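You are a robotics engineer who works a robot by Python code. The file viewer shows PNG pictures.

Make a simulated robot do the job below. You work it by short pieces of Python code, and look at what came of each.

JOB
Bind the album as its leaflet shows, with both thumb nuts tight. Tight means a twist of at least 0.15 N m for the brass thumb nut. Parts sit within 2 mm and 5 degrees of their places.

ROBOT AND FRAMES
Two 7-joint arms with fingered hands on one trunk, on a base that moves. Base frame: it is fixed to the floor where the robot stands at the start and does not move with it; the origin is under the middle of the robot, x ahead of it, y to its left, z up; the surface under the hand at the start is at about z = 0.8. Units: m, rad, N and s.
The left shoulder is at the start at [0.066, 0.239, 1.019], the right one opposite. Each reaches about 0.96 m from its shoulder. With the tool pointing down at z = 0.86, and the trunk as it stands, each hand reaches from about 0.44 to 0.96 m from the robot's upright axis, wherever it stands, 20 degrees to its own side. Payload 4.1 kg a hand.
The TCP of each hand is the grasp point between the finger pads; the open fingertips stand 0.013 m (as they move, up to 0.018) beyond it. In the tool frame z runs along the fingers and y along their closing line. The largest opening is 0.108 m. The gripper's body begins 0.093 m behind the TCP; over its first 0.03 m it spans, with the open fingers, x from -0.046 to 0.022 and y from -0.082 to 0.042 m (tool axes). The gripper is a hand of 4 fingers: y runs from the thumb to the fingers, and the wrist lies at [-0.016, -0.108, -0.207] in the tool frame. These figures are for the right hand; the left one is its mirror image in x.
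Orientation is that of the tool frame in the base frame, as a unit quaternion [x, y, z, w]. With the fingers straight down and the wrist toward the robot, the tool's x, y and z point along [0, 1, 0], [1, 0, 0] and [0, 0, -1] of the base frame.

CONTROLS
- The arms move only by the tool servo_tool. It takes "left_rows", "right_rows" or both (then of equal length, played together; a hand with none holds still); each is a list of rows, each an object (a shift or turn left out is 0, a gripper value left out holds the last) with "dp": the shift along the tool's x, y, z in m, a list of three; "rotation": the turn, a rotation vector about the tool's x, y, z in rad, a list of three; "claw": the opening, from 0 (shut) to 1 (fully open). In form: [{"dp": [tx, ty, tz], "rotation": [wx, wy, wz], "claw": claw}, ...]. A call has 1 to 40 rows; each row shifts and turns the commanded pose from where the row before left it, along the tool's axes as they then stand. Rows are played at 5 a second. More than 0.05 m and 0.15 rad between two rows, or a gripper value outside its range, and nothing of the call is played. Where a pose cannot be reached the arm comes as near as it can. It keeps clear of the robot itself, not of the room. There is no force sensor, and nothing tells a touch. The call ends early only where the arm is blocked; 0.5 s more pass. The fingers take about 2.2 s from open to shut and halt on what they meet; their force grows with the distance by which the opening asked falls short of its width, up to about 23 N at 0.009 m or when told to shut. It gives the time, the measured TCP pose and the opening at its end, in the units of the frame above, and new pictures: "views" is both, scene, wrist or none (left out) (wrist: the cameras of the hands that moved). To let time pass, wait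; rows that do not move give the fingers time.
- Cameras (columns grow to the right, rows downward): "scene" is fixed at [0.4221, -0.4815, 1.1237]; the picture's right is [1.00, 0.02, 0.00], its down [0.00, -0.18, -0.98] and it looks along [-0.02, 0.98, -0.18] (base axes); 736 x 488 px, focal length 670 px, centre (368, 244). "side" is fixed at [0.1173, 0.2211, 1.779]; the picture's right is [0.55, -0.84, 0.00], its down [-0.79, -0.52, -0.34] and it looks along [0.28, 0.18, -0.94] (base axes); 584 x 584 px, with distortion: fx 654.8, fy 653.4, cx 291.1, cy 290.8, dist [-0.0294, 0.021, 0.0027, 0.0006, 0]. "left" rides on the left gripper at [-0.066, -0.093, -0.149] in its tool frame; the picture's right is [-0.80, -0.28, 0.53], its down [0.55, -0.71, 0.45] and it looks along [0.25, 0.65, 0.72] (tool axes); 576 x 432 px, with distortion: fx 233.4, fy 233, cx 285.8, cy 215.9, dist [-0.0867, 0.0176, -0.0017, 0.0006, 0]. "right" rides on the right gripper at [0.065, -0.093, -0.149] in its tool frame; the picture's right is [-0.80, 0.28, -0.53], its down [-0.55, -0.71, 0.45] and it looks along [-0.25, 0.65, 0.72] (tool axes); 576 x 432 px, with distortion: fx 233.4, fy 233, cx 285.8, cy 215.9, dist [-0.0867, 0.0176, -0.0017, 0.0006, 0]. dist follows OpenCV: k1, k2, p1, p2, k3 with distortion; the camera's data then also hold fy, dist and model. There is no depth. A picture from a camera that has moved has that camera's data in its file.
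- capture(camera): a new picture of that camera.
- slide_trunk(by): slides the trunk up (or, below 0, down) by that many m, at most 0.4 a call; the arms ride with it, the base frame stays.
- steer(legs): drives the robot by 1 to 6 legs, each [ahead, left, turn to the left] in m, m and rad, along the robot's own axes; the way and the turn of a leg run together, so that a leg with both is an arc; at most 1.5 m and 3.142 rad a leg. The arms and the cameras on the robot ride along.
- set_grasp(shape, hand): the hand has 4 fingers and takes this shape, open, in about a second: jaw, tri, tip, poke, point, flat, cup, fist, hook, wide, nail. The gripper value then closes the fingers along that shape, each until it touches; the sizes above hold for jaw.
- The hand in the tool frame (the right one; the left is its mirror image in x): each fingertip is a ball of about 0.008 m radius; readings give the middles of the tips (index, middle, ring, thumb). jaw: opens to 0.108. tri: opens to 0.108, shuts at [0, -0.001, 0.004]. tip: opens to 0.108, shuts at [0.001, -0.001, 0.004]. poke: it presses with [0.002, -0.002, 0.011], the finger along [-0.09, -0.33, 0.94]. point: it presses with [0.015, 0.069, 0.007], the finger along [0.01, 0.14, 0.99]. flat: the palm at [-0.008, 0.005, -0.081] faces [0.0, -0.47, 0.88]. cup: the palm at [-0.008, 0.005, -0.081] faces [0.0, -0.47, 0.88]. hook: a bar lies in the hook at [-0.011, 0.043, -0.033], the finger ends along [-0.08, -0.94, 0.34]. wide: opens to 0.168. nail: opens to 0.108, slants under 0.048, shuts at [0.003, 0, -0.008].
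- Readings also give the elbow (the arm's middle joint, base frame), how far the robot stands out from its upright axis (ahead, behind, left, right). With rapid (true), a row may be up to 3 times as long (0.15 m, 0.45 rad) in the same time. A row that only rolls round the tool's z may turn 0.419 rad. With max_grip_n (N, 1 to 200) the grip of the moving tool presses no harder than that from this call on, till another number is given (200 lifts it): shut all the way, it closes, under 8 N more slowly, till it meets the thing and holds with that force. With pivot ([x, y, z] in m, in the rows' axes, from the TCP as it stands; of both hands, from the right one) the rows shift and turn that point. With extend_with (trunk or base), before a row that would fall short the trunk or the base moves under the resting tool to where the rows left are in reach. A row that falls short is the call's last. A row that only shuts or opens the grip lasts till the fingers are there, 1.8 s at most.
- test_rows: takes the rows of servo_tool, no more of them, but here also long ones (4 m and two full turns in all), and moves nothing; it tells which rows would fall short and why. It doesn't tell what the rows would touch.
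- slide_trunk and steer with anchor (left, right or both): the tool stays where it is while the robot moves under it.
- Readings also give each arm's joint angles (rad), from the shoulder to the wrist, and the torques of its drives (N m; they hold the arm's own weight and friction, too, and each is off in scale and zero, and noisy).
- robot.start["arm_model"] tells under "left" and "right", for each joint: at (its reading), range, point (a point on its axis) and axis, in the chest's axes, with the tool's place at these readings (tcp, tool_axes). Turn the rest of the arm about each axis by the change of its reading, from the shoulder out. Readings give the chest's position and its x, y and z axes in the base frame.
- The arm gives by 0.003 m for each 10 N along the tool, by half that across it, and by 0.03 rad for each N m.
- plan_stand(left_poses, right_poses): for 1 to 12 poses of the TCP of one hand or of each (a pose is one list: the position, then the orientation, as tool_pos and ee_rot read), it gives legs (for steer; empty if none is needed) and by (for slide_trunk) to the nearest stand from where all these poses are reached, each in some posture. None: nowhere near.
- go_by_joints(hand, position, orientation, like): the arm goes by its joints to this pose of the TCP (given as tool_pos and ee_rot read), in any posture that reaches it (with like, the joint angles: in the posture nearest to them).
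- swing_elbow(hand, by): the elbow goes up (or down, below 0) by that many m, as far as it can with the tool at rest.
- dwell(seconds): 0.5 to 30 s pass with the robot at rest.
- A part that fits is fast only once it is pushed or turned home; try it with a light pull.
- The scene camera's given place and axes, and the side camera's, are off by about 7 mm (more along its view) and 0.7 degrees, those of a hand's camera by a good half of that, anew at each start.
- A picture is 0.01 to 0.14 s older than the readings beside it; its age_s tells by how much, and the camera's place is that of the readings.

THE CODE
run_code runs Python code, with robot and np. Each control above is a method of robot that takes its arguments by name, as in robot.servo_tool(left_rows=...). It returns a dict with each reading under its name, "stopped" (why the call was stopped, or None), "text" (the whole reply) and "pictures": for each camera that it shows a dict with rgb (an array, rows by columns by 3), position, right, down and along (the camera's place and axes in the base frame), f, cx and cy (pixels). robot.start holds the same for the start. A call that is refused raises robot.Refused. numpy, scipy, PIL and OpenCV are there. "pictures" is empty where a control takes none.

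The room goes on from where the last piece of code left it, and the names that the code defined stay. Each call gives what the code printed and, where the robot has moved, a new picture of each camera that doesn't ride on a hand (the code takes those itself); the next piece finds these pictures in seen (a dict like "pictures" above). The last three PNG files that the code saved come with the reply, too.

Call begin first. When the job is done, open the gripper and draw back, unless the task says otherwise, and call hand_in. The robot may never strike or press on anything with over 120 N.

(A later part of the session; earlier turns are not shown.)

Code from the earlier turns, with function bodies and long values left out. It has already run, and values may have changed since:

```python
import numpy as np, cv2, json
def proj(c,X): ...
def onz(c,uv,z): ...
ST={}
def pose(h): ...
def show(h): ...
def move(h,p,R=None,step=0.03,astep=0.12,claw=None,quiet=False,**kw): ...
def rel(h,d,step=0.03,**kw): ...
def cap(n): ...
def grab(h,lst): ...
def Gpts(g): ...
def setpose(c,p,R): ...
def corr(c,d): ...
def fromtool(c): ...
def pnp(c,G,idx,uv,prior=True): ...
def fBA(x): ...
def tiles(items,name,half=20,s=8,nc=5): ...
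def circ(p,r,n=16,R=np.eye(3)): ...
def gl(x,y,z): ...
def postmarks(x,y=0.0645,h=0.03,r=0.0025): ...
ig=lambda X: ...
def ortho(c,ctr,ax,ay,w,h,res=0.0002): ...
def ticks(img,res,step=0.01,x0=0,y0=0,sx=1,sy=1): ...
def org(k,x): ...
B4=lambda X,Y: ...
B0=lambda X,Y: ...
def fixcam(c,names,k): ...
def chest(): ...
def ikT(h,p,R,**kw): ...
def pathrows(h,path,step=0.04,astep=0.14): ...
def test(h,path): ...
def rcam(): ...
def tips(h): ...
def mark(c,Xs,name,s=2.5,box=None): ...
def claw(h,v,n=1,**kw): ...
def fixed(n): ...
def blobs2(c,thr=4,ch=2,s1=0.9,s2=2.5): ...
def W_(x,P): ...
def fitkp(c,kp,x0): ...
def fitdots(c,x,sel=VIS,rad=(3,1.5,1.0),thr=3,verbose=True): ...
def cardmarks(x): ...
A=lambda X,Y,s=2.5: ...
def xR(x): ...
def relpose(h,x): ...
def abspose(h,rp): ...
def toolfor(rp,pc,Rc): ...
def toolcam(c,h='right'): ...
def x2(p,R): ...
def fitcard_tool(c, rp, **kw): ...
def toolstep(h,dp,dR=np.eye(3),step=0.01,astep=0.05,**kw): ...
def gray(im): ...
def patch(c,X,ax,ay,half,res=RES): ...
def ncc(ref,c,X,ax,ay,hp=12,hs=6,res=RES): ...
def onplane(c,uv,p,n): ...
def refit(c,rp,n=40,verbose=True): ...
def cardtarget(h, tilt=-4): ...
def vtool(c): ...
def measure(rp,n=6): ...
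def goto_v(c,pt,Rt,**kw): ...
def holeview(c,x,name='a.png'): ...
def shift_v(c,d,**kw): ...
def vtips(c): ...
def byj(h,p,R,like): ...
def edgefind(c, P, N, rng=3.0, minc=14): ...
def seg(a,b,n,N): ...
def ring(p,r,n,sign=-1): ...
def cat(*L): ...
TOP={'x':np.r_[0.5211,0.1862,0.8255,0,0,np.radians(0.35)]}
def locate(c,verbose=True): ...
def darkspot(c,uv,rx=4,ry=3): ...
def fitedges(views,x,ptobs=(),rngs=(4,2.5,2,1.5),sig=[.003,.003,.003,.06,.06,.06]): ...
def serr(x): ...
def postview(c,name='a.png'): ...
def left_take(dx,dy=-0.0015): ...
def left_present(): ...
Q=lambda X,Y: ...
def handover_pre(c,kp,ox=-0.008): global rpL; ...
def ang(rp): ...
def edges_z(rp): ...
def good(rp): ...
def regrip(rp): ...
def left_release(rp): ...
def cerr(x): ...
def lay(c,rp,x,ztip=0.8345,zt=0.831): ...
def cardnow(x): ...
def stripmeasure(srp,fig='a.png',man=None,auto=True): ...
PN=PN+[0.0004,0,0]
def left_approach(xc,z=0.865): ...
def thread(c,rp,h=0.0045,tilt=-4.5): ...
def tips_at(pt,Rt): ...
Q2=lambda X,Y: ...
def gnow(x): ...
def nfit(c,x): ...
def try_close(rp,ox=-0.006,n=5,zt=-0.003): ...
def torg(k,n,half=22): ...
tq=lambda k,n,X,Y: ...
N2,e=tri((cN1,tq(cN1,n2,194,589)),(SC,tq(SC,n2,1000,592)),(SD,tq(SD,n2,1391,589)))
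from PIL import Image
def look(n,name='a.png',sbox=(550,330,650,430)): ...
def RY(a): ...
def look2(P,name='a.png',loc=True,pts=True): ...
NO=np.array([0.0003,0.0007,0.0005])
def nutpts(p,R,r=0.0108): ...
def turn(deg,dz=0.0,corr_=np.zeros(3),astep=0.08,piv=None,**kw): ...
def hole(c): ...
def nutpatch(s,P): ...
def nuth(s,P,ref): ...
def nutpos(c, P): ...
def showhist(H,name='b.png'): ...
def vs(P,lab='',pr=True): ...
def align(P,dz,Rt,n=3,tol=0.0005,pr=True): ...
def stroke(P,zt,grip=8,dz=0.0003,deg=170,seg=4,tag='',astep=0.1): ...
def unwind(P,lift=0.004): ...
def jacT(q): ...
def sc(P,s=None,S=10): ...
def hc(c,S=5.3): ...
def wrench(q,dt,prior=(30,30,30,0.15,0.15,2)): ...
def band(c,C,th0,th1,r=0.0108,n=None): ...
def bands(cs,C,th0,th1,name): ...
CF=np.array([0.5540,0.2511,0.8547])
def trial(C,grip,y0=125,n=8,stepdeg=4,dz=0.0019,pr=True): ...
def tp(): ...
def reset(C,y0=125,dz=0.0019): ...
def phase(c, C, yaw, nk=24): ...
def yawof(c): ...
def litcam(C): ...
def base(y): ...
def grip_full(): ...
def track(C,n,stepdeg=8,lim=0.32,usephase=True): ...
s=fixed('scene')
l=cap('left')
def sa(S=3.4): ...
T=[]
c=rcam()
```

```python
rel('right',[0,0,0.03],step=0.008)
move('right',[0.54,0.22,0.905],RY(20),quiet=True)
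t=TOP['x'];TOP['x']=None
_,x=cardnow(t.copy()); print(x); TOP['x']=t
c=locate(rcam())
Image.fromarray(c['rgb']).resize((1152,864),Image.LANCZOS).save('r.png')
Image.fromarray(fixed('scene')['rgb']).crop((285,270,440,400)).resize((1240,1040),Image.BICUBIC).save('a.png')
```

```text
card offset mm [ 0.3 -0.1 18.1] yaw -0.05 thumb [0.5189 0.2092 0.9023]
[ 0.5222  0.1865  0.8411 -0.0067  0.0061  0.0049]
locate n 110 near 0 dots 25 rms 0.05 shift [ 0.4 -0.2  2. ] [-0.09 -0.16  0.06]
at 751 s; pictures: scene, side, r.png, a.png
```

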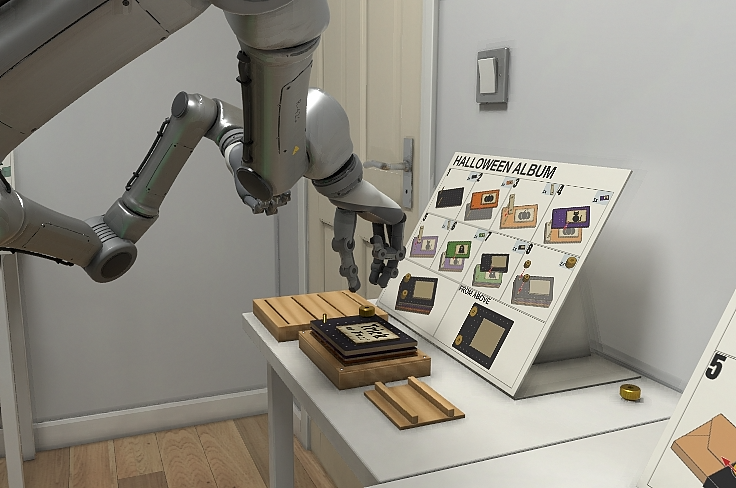

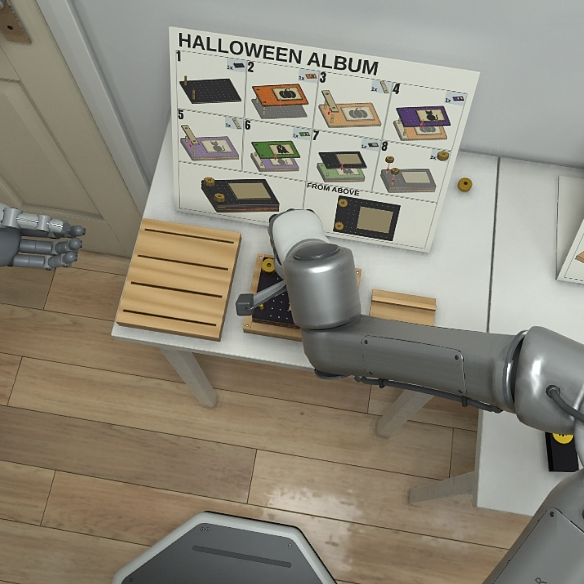

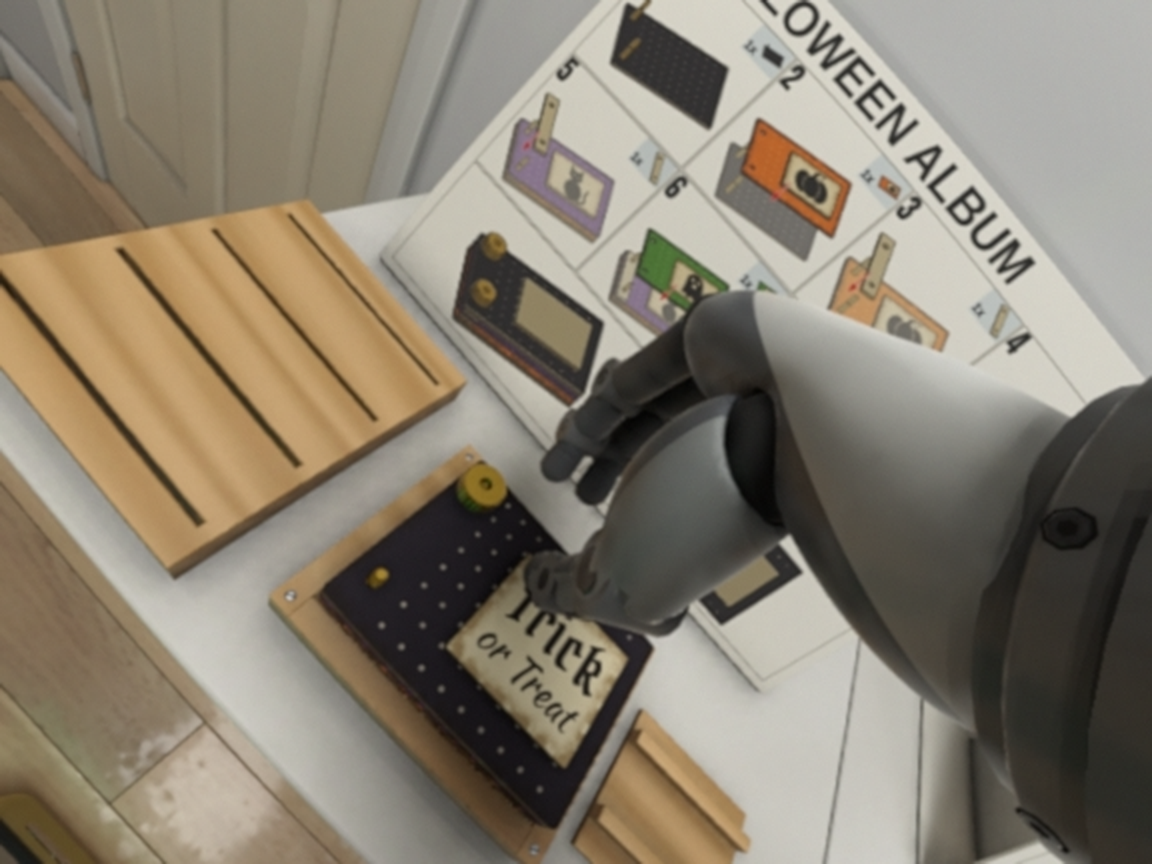

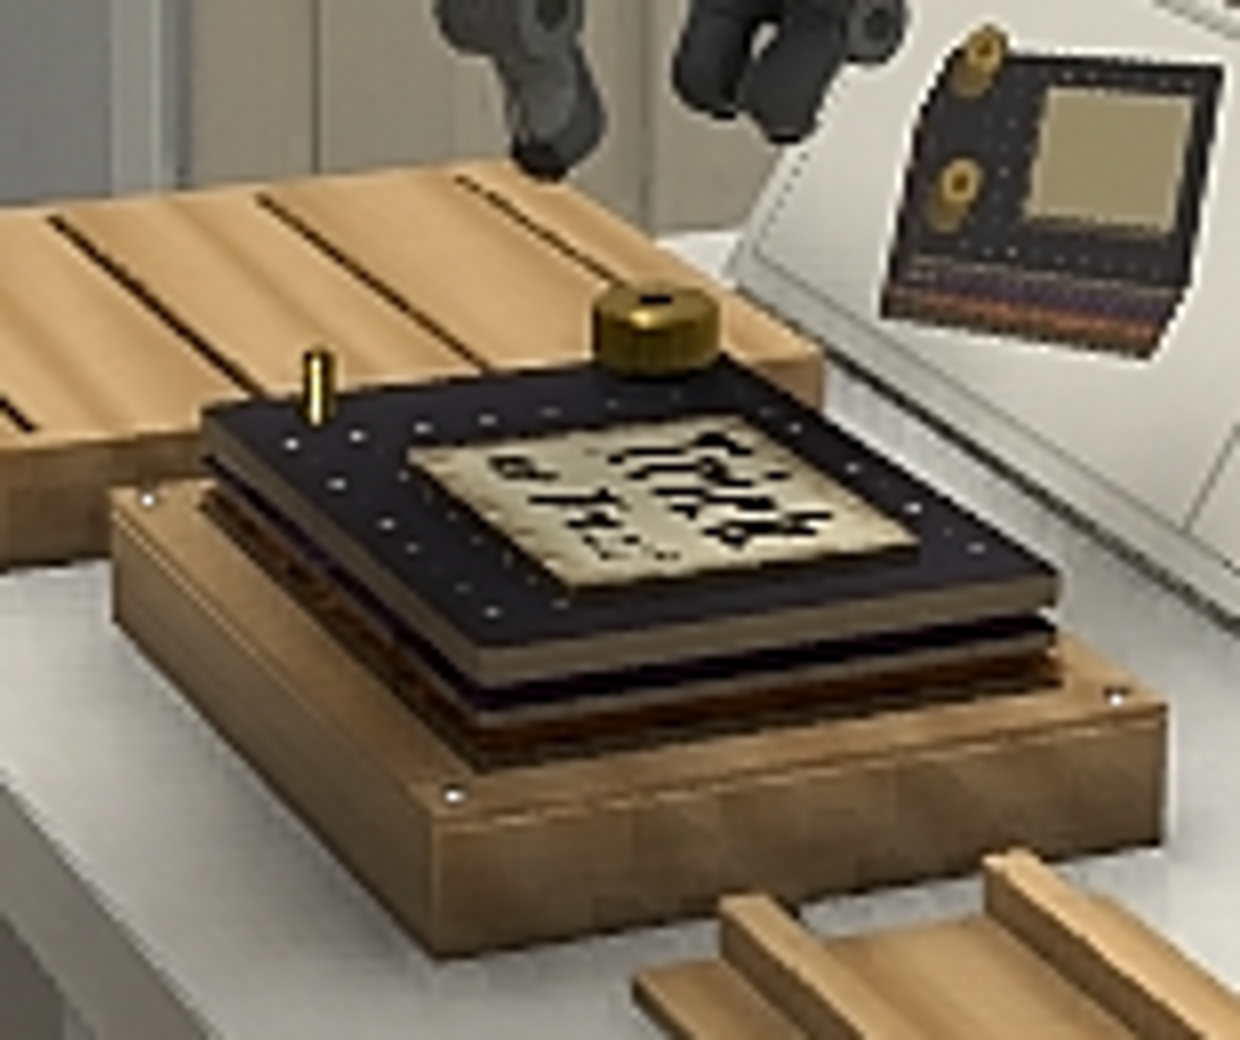

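```python
TOP['x']=np.array([0.5220,0.1865,0.8413,0,0,0.0049])
XC=TOP['x'].copy()
move('right',[0.55,-0.035,0.90],RY(5),step=0.03)
move('right',[0.70,-0.04,0.875],RY(5),step=0.02)
move('right',[0.735,-0.04,0.86],RY(5),step=0.01)
c=rcam(); s=fixed('scene'); d=fixed('side')
W=np.array([[x_,y_,z_] for x_ in (0.83,0.85) for y_ in (-0.02,-0.06,-0.10,-0.14) for z_ in (0.80,)])
p,R=pose('right')
K=np.array([[0,0.05,-0.08],[0,0.06,-0.08],[0,0.07,-0.08]])@R.T+p
mark(s,np.vstack([W,circ(N2,0.011,16),K]),'a.png',s=5,box=(520,220,720,440))
mark(d,np.vstack([W,circ(N2,0.011,16),K]),'b.png',s=6,box=(420,120,584,260));
mark(c,np.vstack([W,circ(N2,0.011,16)]),'r.png',s=2);
```

```text
right at [ 0.549  -0.0343  0.9022] err mm [-1.   0.7  2.2] deg [-0.28 -0.2   0.07]
right at [ 0.7    -0.0381  0.8723] err mm [ 0.   1.9 -2.7] deg [-0.16  0.03  0.23]
right at [ 0.7355 -0.0417  0.863 ] err mm [ 0.5 -1.7  3. ] deg [ 0.28  0.2  -0.18]
at 756 s; pictures: scene, side, a.png, b.png, r.png
```

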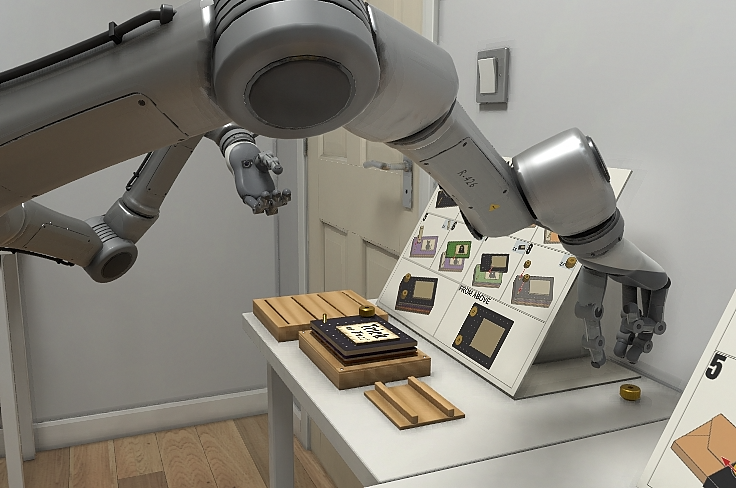

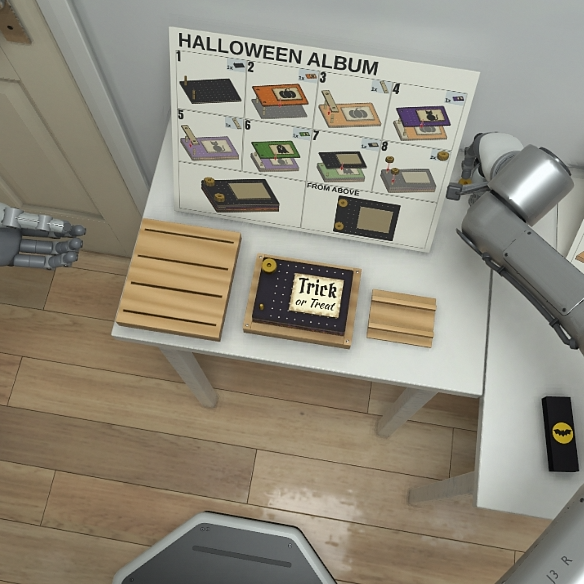

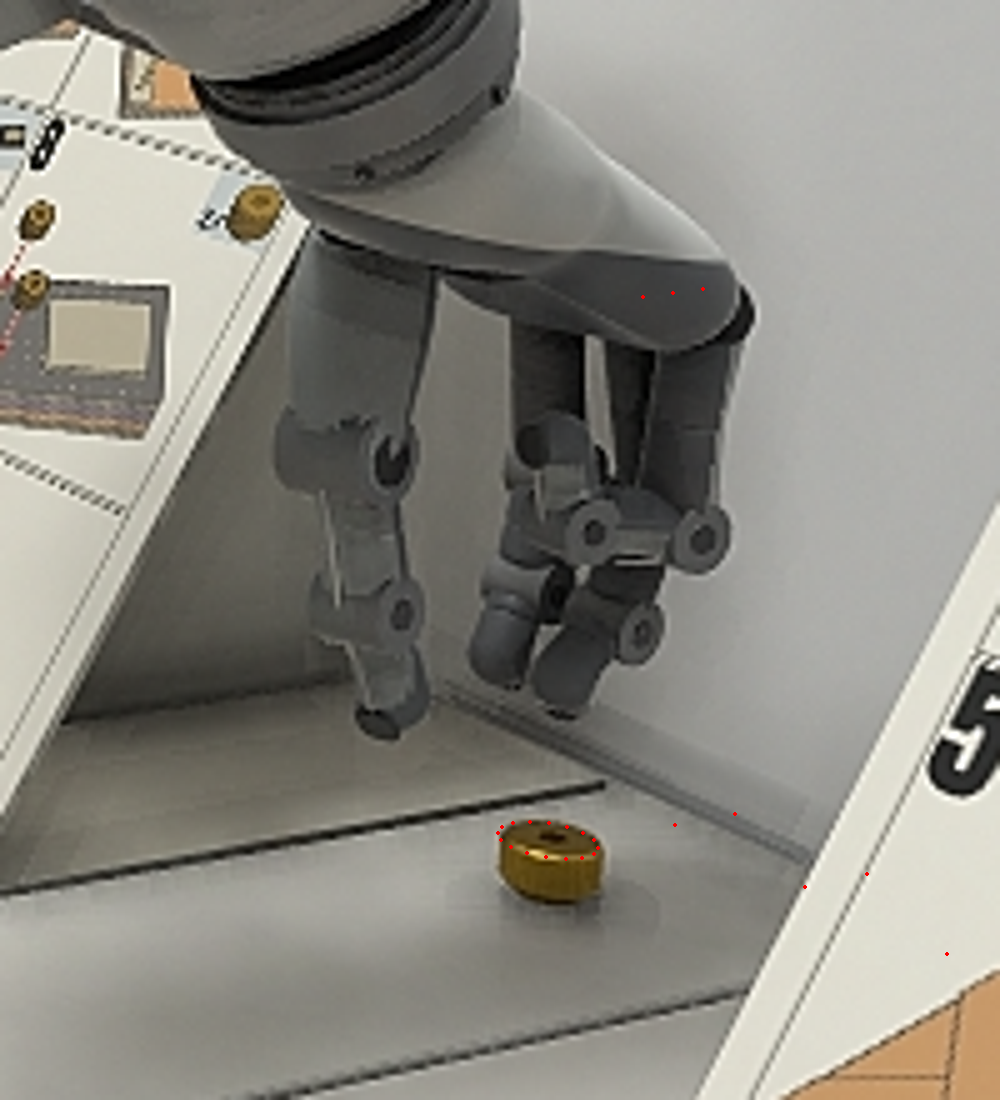

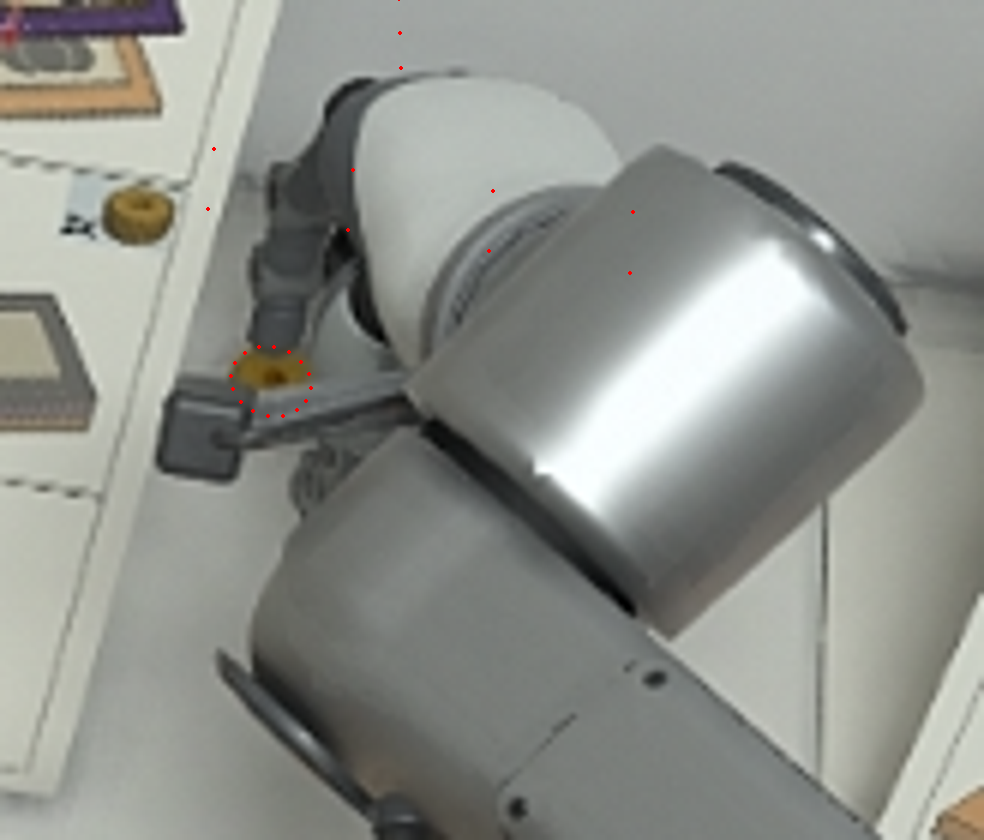

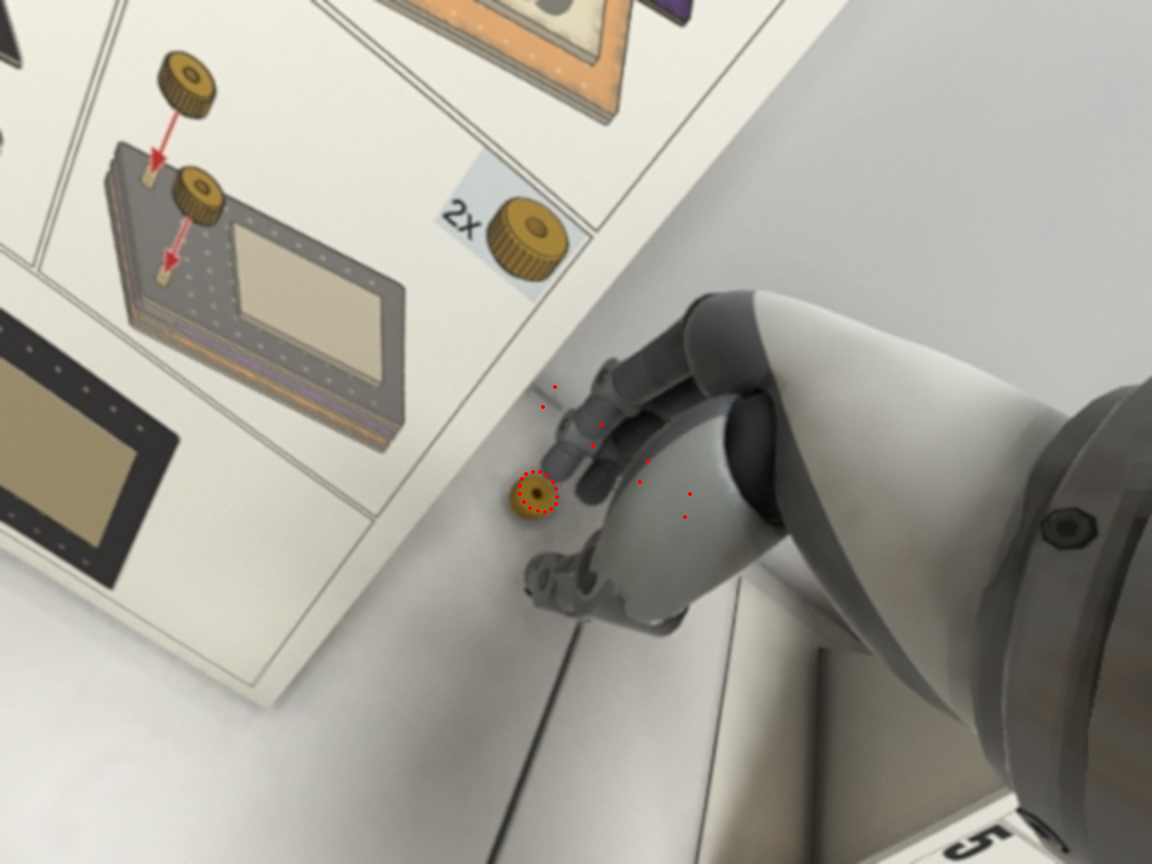

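```python
move('right',[0.7695,-0.0393,0.838],RY(5),step=0.008)
move('right',[0.7695,-0.0393,0.828],RY(5),step=0.005)
c,s=look(np.array([0.7697,-0.0393,0.8128]),sbox=(585,330,685,430))
```

```text
right at [ 0.7697 -0.0395  0.8351] err mm [ 0.2 -0.2 -2.9] deg [ 0.07 -0.09 -0.18]
right at [ 0.7688 -0.0404  0.8288] err mm [-0.7 -1.1  0.8] deg [-0.23  0.12  0.07]
at 759 s; pictures: scene, side, a.png
```

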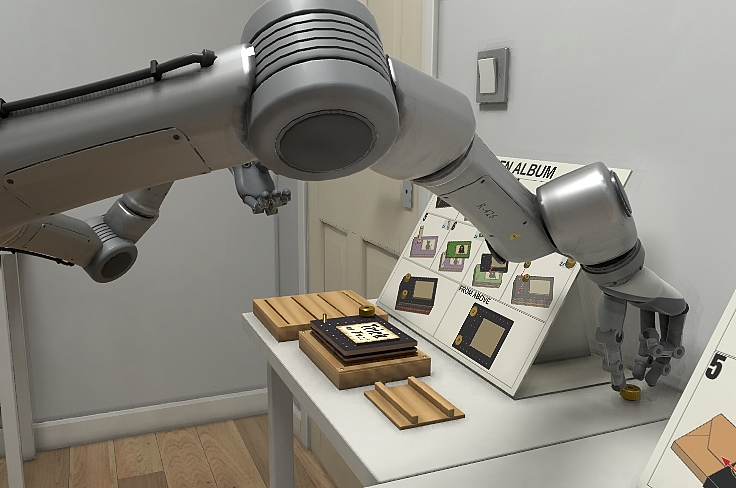

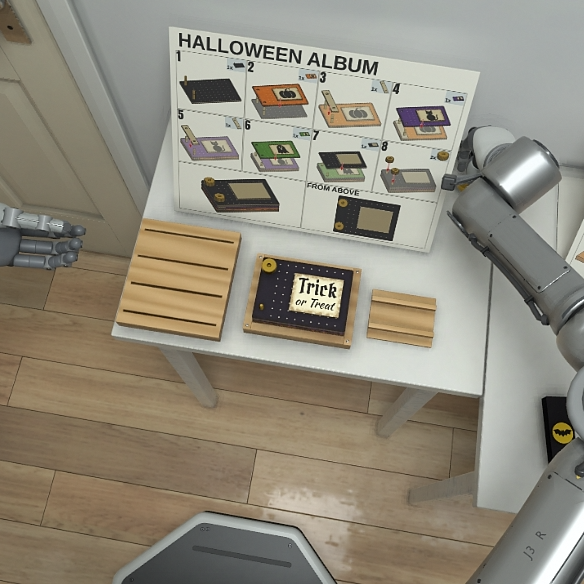

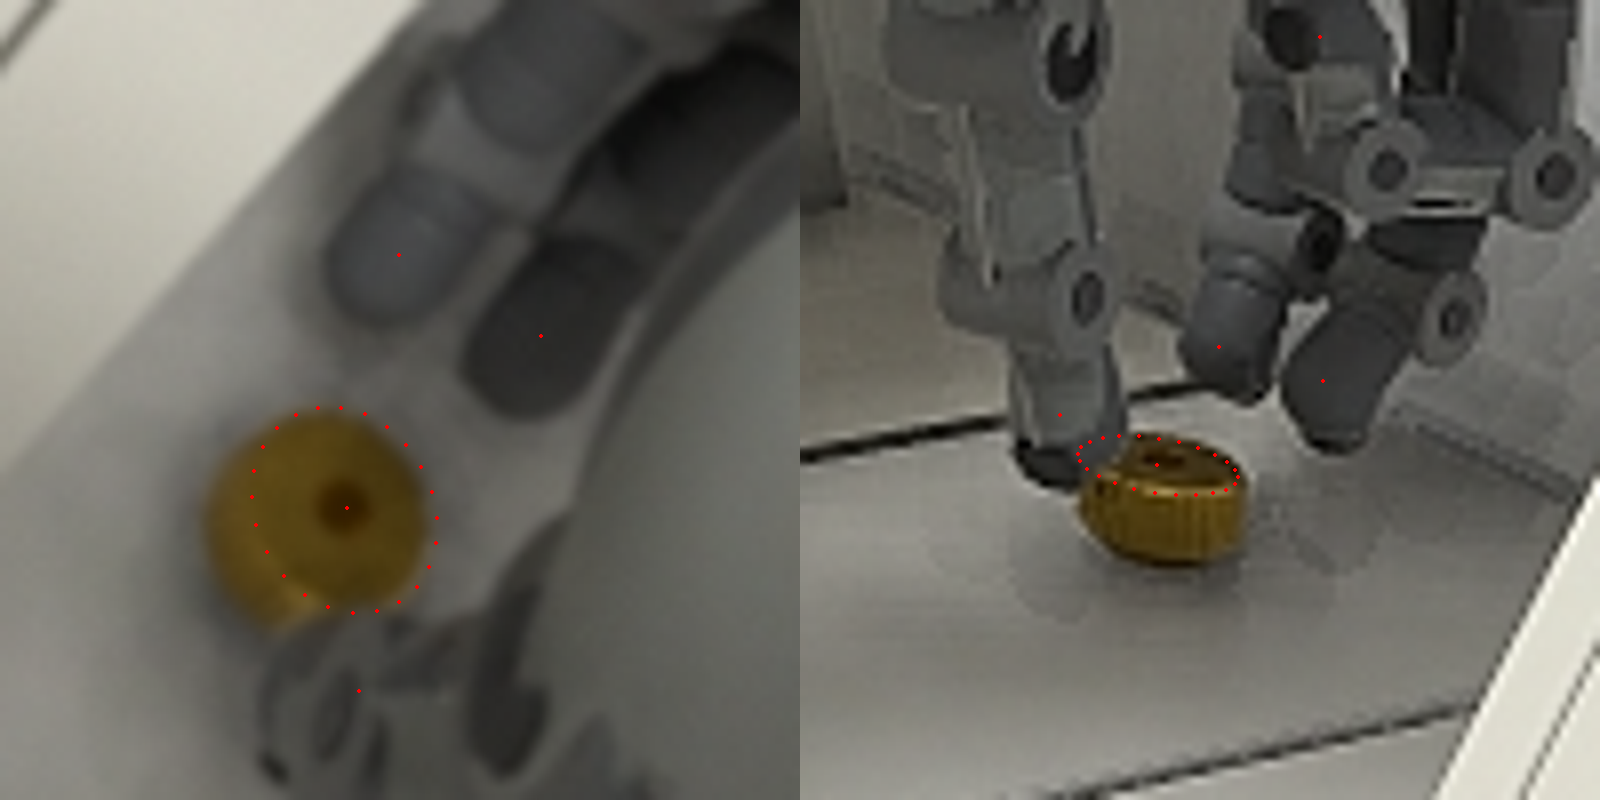

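```python
uv=np.array([230+345/8-0.5,200+505/8-0.5])
n=np.array(onz(c,uv,0.8128)).reshape(-1); p,R=vtool(c); print(n, R.T@(n-p))
tgt=np.array([n[0],n[1],0.8175])-RY(5)@np.array([0.0002,0.0005,0])
goto_v(c,tgt,RY(5),step=0.004)
show('right')
toolstep('right',np.array([0,0,0.0040]),step=0.0013)
show('right'); print(ST['right_joint torques'])
c,s=look(n,sbox=(585,330,685,430)); print(hole(c))
```

```text
[ 0.7698 -0.039   0.8128] [0.0014 0.0001 0.0156]
right p [ 0.7693 -0.0381  0.8181] y [ 0.996  0.088 -0.002] z [-0.002 -0.004 -1.   ] open 0.0292 q [1.747, 0.899, -2.051, 1.311, 1.564, -0.545, 0.82]
right p [ 0.7685 -0.0389  0.8149] y [ 0.996  0.088 -0.002] z [-0.002 -0.004 -1.   ] open 0.0292 q [1.742, 0.899, -2.053, 1.312, 1.555, -0.539, 0.829]
[26.96, 8.59, 6.87, -4.13, -1.31, 0.72, 0.04]
[282.45 258.83]
at 761 s; pictures: scene, side, a.png
```

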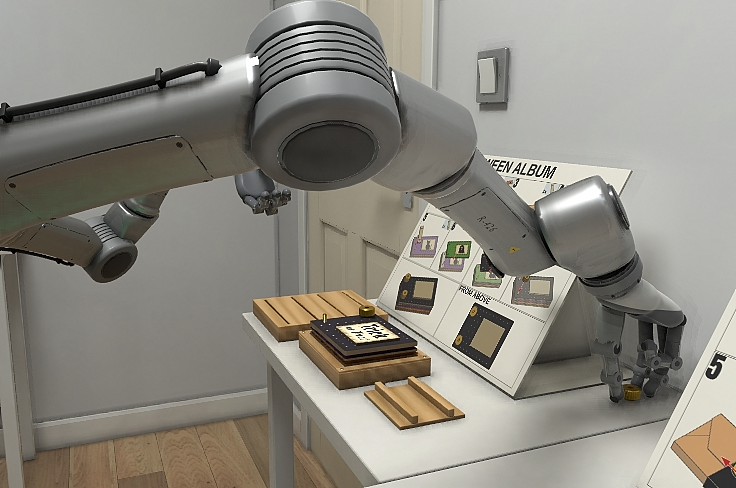

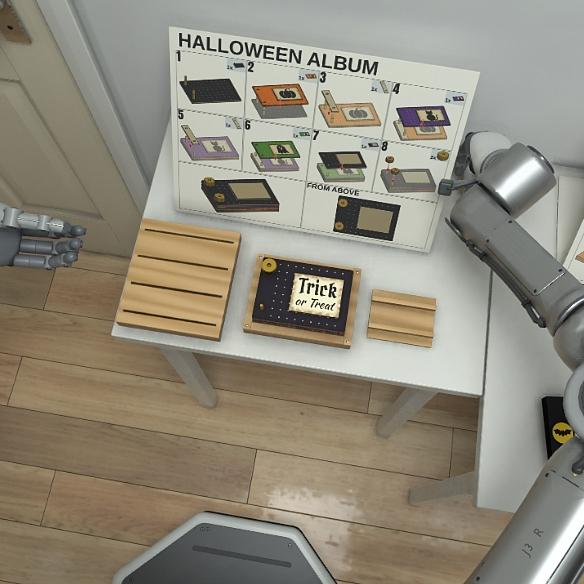

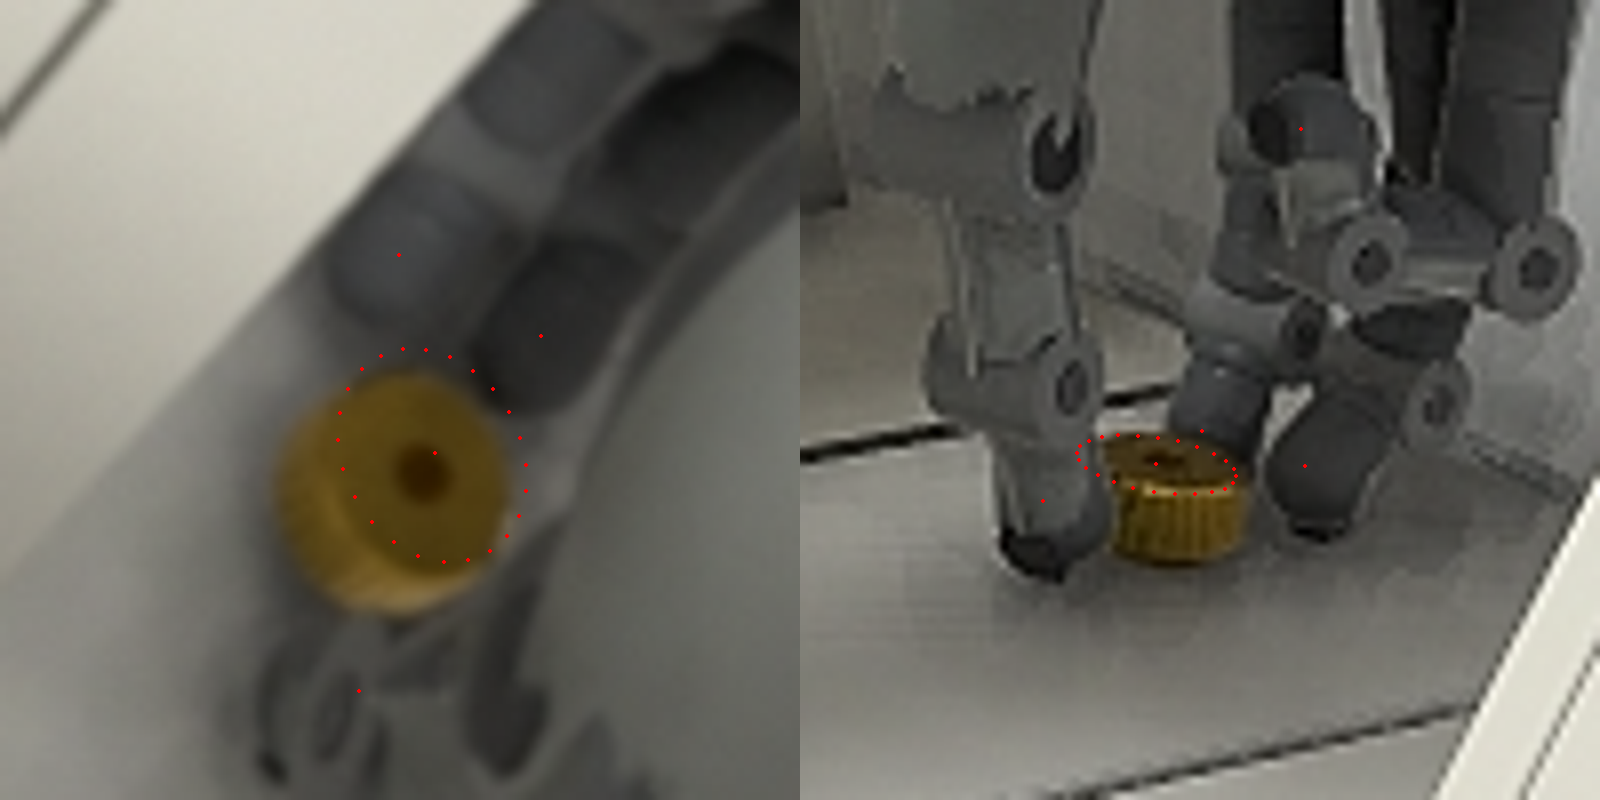

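```python
toolstep('right',np.array([0,-0.0003,0.0015]),step=0.0008)
print(ST['right_joint torques'])
claw('right',0.0,3,max_grip_n=8)
print(tp(),ST['right_opening'])
rel('right',[0,0,0.012],step=0.004)
rel('right',[0,0,0.02],step=0.008)
show('right')
p,R=pose('right'); nn=p+R@NO
c,s=look(nn,sbox=(585,310,685,410)); print(hole(c),tp())
```

```text
[26.24, 8.15, 6.58, -4.1, -0.99, 0.4, -0.09]
[[9.1, 11.7, 5.1], [-9.3, 14.3, 5.3], [-1.2, -20.4, 2.8]] 0.0138
right p [ 0.769  -0.0371  0.8451] y [ 0.996  0.088 -0.002] z [-0.002 -0.004 -1.   ] open 0.0126 q [1.775, 0.918, -2.016, 1.318, 1.595, -0.597, 0.782]
[283.69 258.78] [[8.8, 11.8, 3.6], [-10.2, 13.8, 5.3], [-0.8, -17.6, 3.5]]
at 766 s; pictures: scene, side, a.png
```

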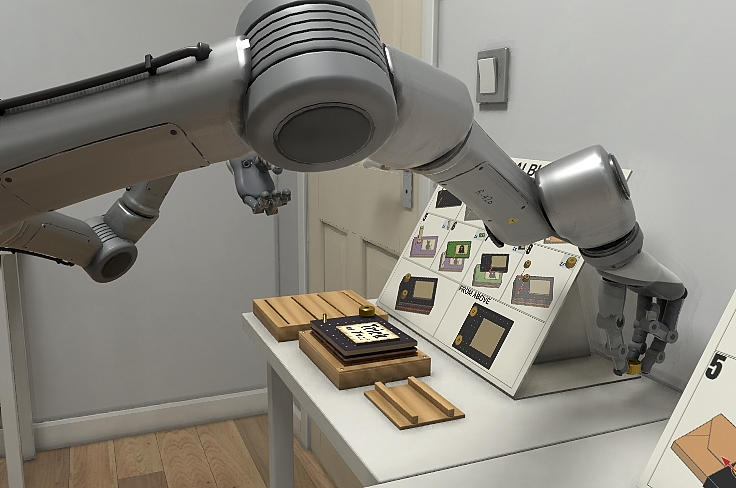

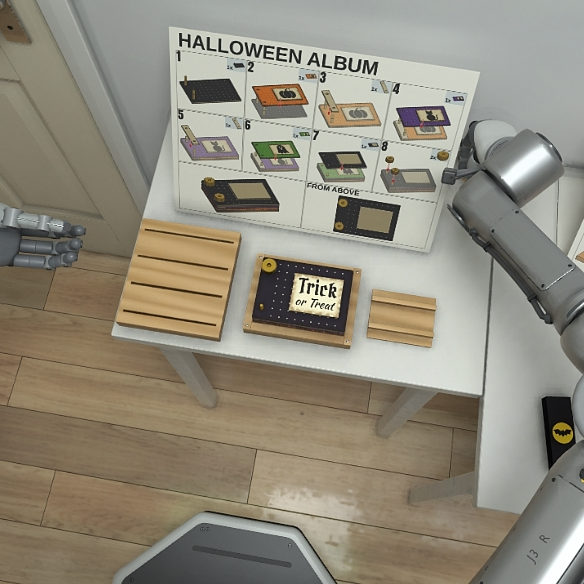

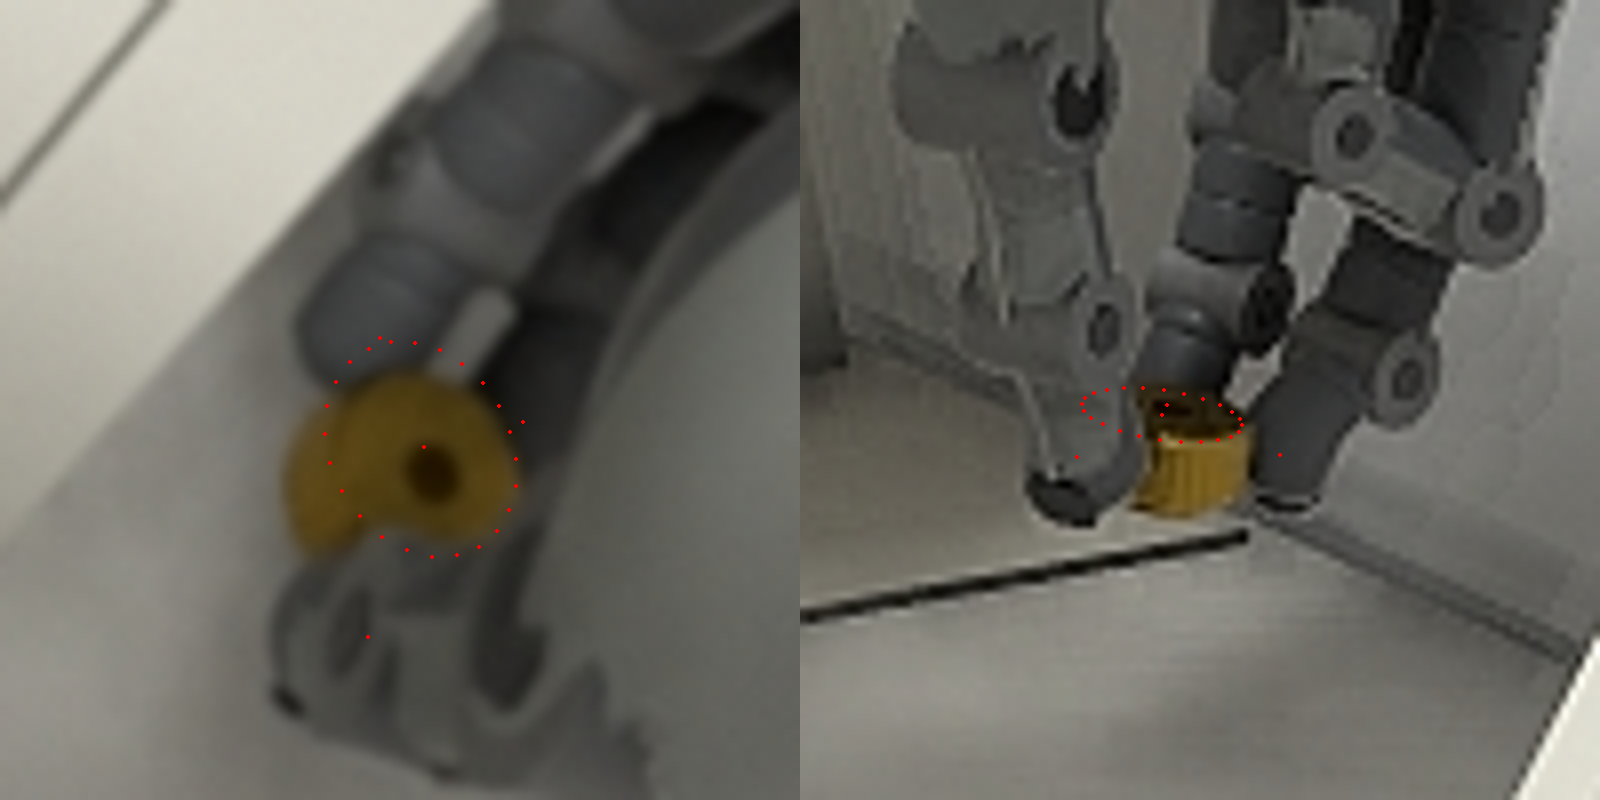

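```python
move('right',[0.72,-0.04,0.875],RY(5),step=0.012)
move('right',[0.53,-0.03,0.90],RY(10),step=0.025)
move('right',PN+[0,-0.02,0.05],RY(20),step=0.03)
move('right',PN+[0,0,0.03],RY(20),step=0.01)
NO=np.array([0.0,-0.0006,0.0005])
PNt=np.array([0.4906,0.2507,0.852])
c,s=look2(PNt,'b.png'); print(hole(c))
move('right',PN+[0,0,0.032],RY(125),astep=0.1)
align(PNt,0.024,RY(125),n=2)
c,s=look2(PNt); print(hole(c)); show('right')
```

```text
right at [ 0.7195 -0.04    0.8763] err mm [-0.5 -0.   1.3] deg [ 0.11 -0.35 -0.02]
right at [ 0.5296 -0.0283  0.8996] err mm [-0.4  1.7 -0.4] deg [ 0.11  0.23 -0.1 ]
right at [0.489  0.2288 0.9028] err mm [-0.8 -2.   0.8] deg [-0.16  0.01 -0.05]
right at [0.4902 0.2517 0.8816] err mm [ 0.4  0.9 -0.4] deg [-0.08 -0.08 -0.05]
locate n 106 near 1 dots 12 rms 0.04 shift [ 0.6  0.4 -0. ] [-0.21 -0.1   0.12]
vtool-P mm [ 0.2  0.2 29.3] reading-P [-0.4  1.  29.6] z [-0.001 -0.002 -1.   ] yaw 19.9 open 0.0128
[296.9  222.86]
right at [0.4895 0.2487 0.883 ] err mm [-0.4 -2.1 -1. ] deg [ 0.35 -0.08  0.23]
  err [ 0.6  1.8 -6.5] tilt [-0.07 -0.11 -0.28]
  err [-0.3  0.4  0.4] tilt [-0.06 -0.17 -0.16]
locate n 32 near 0 dots 27 rms 0.08 shift [1.7 1.7 0.9] [ 0.08 -0.25 -0.01]
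vtool-P mm [ 0.7  0.2 24.5] reading-P [ 0.9  0.3 24.8] z [-0.002 -0.    -1.   ] yaw 125.1 open 0.0133
[283.05 258.41]
right p [0.4915 0.251  0.8768] y [-0.575  0.818  0.003] z [-0.     0.004 -1.   ] open 0.0133 q [1.688, 0.777, -1.377, 1.649, 2.368, -1.182, -1.098]
at 781 s; pictures: scene, side, b.png, a.png
```

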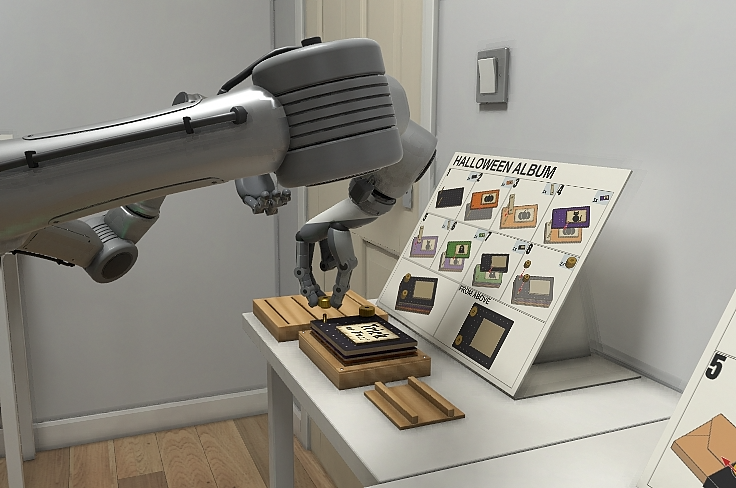

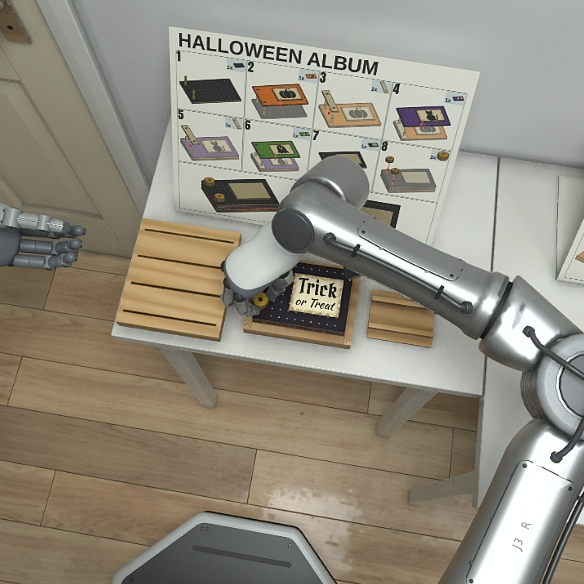

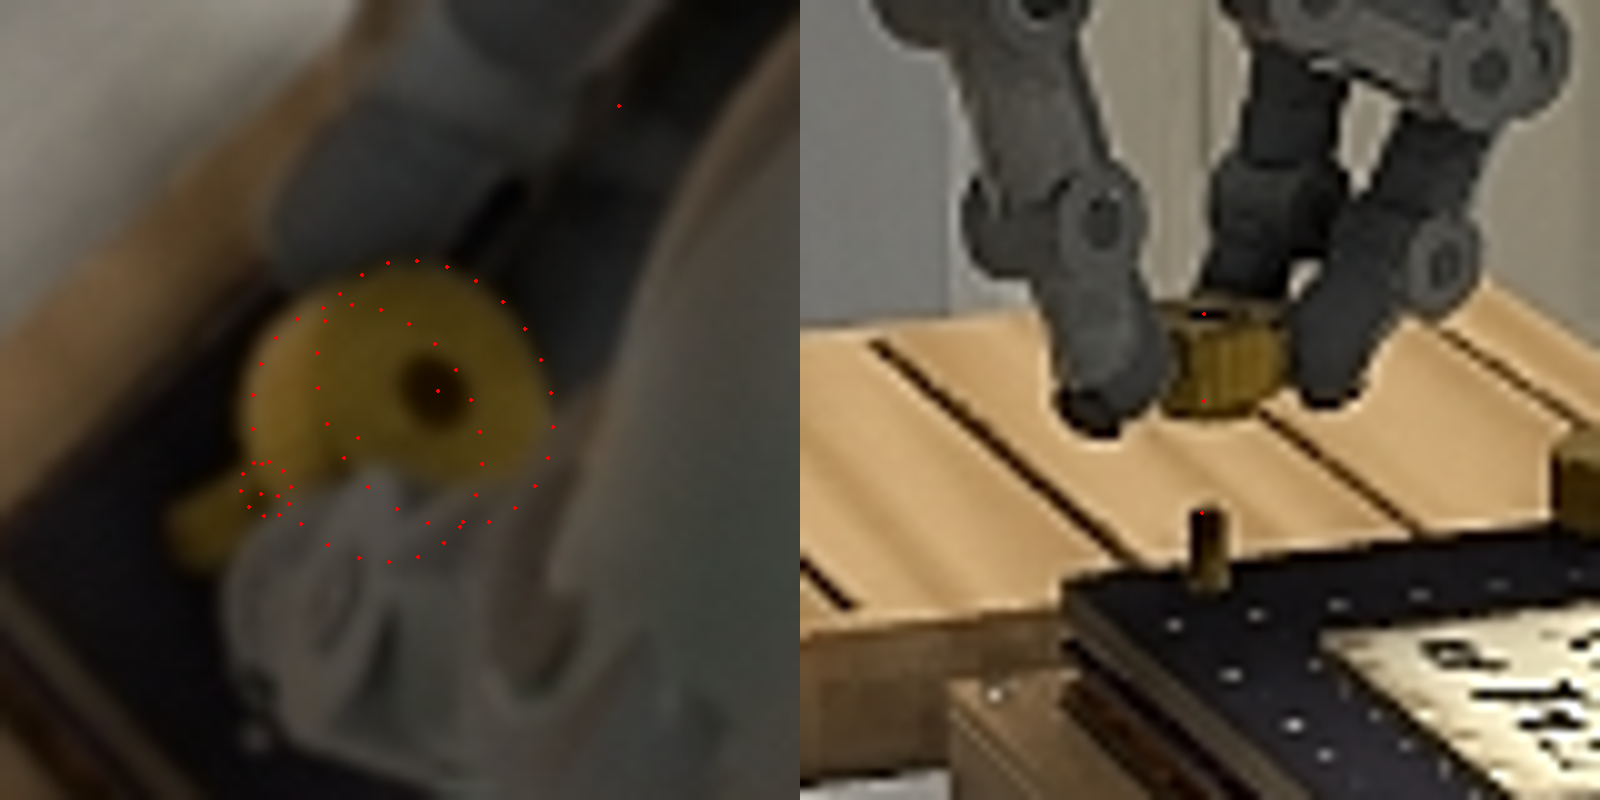

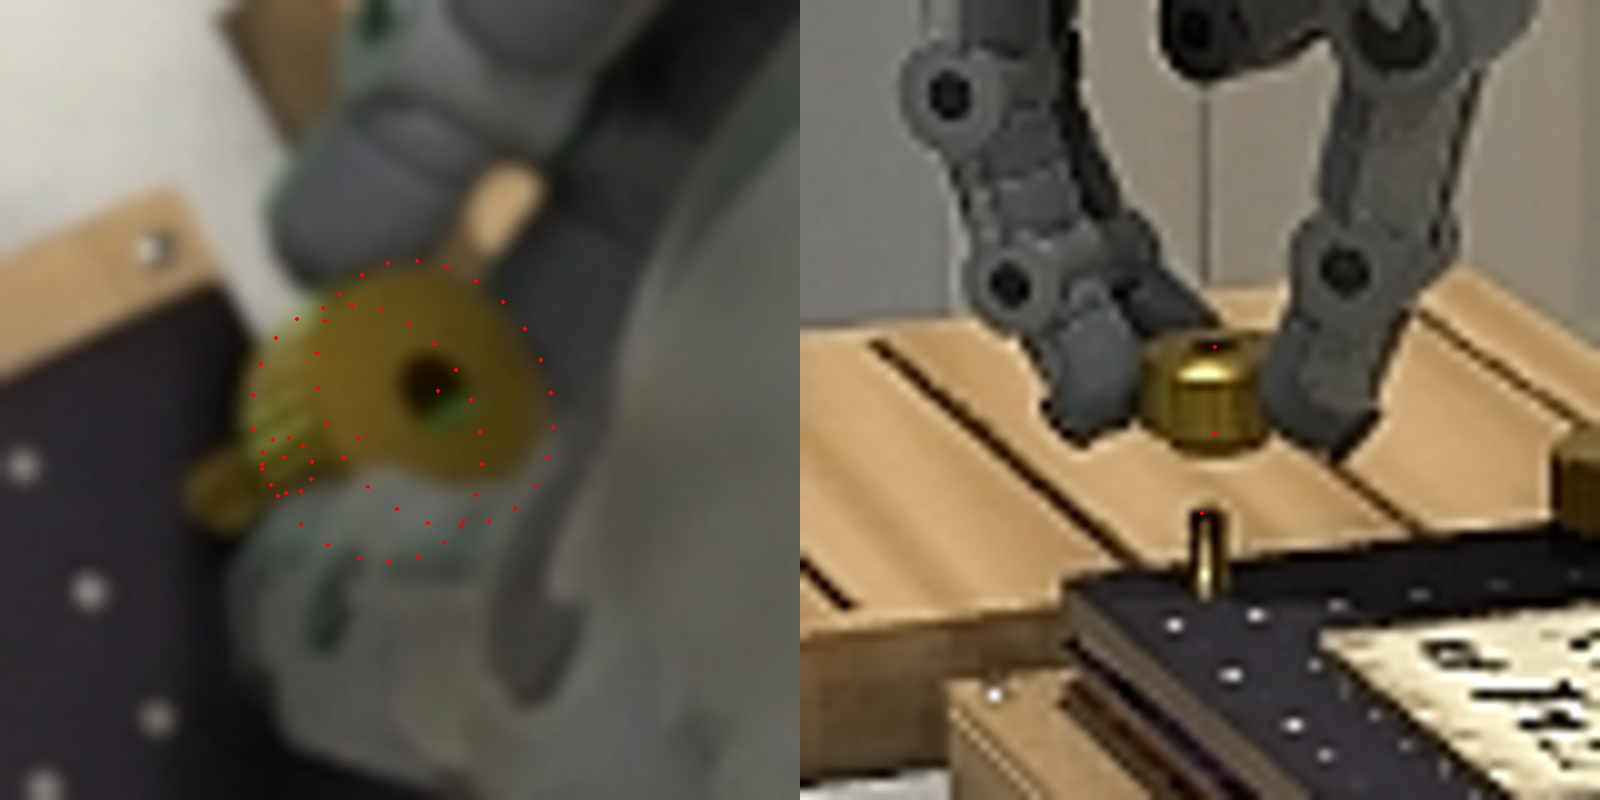

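```python
NO=np.array([0.0003,-0.0006,0.0007])
align(PNt,0.0165,RY(125),n=4,tol=0.0004)
c,s=look2(PNt,pts=False)
d=fixed('side');u=proj(d,[PNt])[0].astype(int);p,R=vtool(c)
mark(d,np.vstack([nutpts(p,R)[:25],CF,PNt+[0,0,0.016]]),'b.png',s=10,box=(u[0]-30,u[1]-55,u[0]+30,u[1]+25));
```

```text
err [-0.8  0.5 -8. ] tilt [ 0.01 -0.14 -0.14]
  err [-0.1 -0.9  0.3] tilt [-0.04 -0.23 -0.17]
  err [ 1.1 -0.4  0.2] tilt [-0.06 -0.23 -0.15]
  err [-0.  -0.4  0.2] tilt [-0.02 -0.19 -0.15]
locate n 31 near 0 dots 27 rms 0.07 shift [1.7 1.5 2.1] [ 0.15 -0.36 -0.01]
vtool-P mm [-0.1  1.  16.3] reading-P [-1.1  1.4 17.5] z [-0.003  0.    -1.   ] yaw 125.1 open 0.0132
at 784 s; pictures: scene, side, a.png, b.png
```

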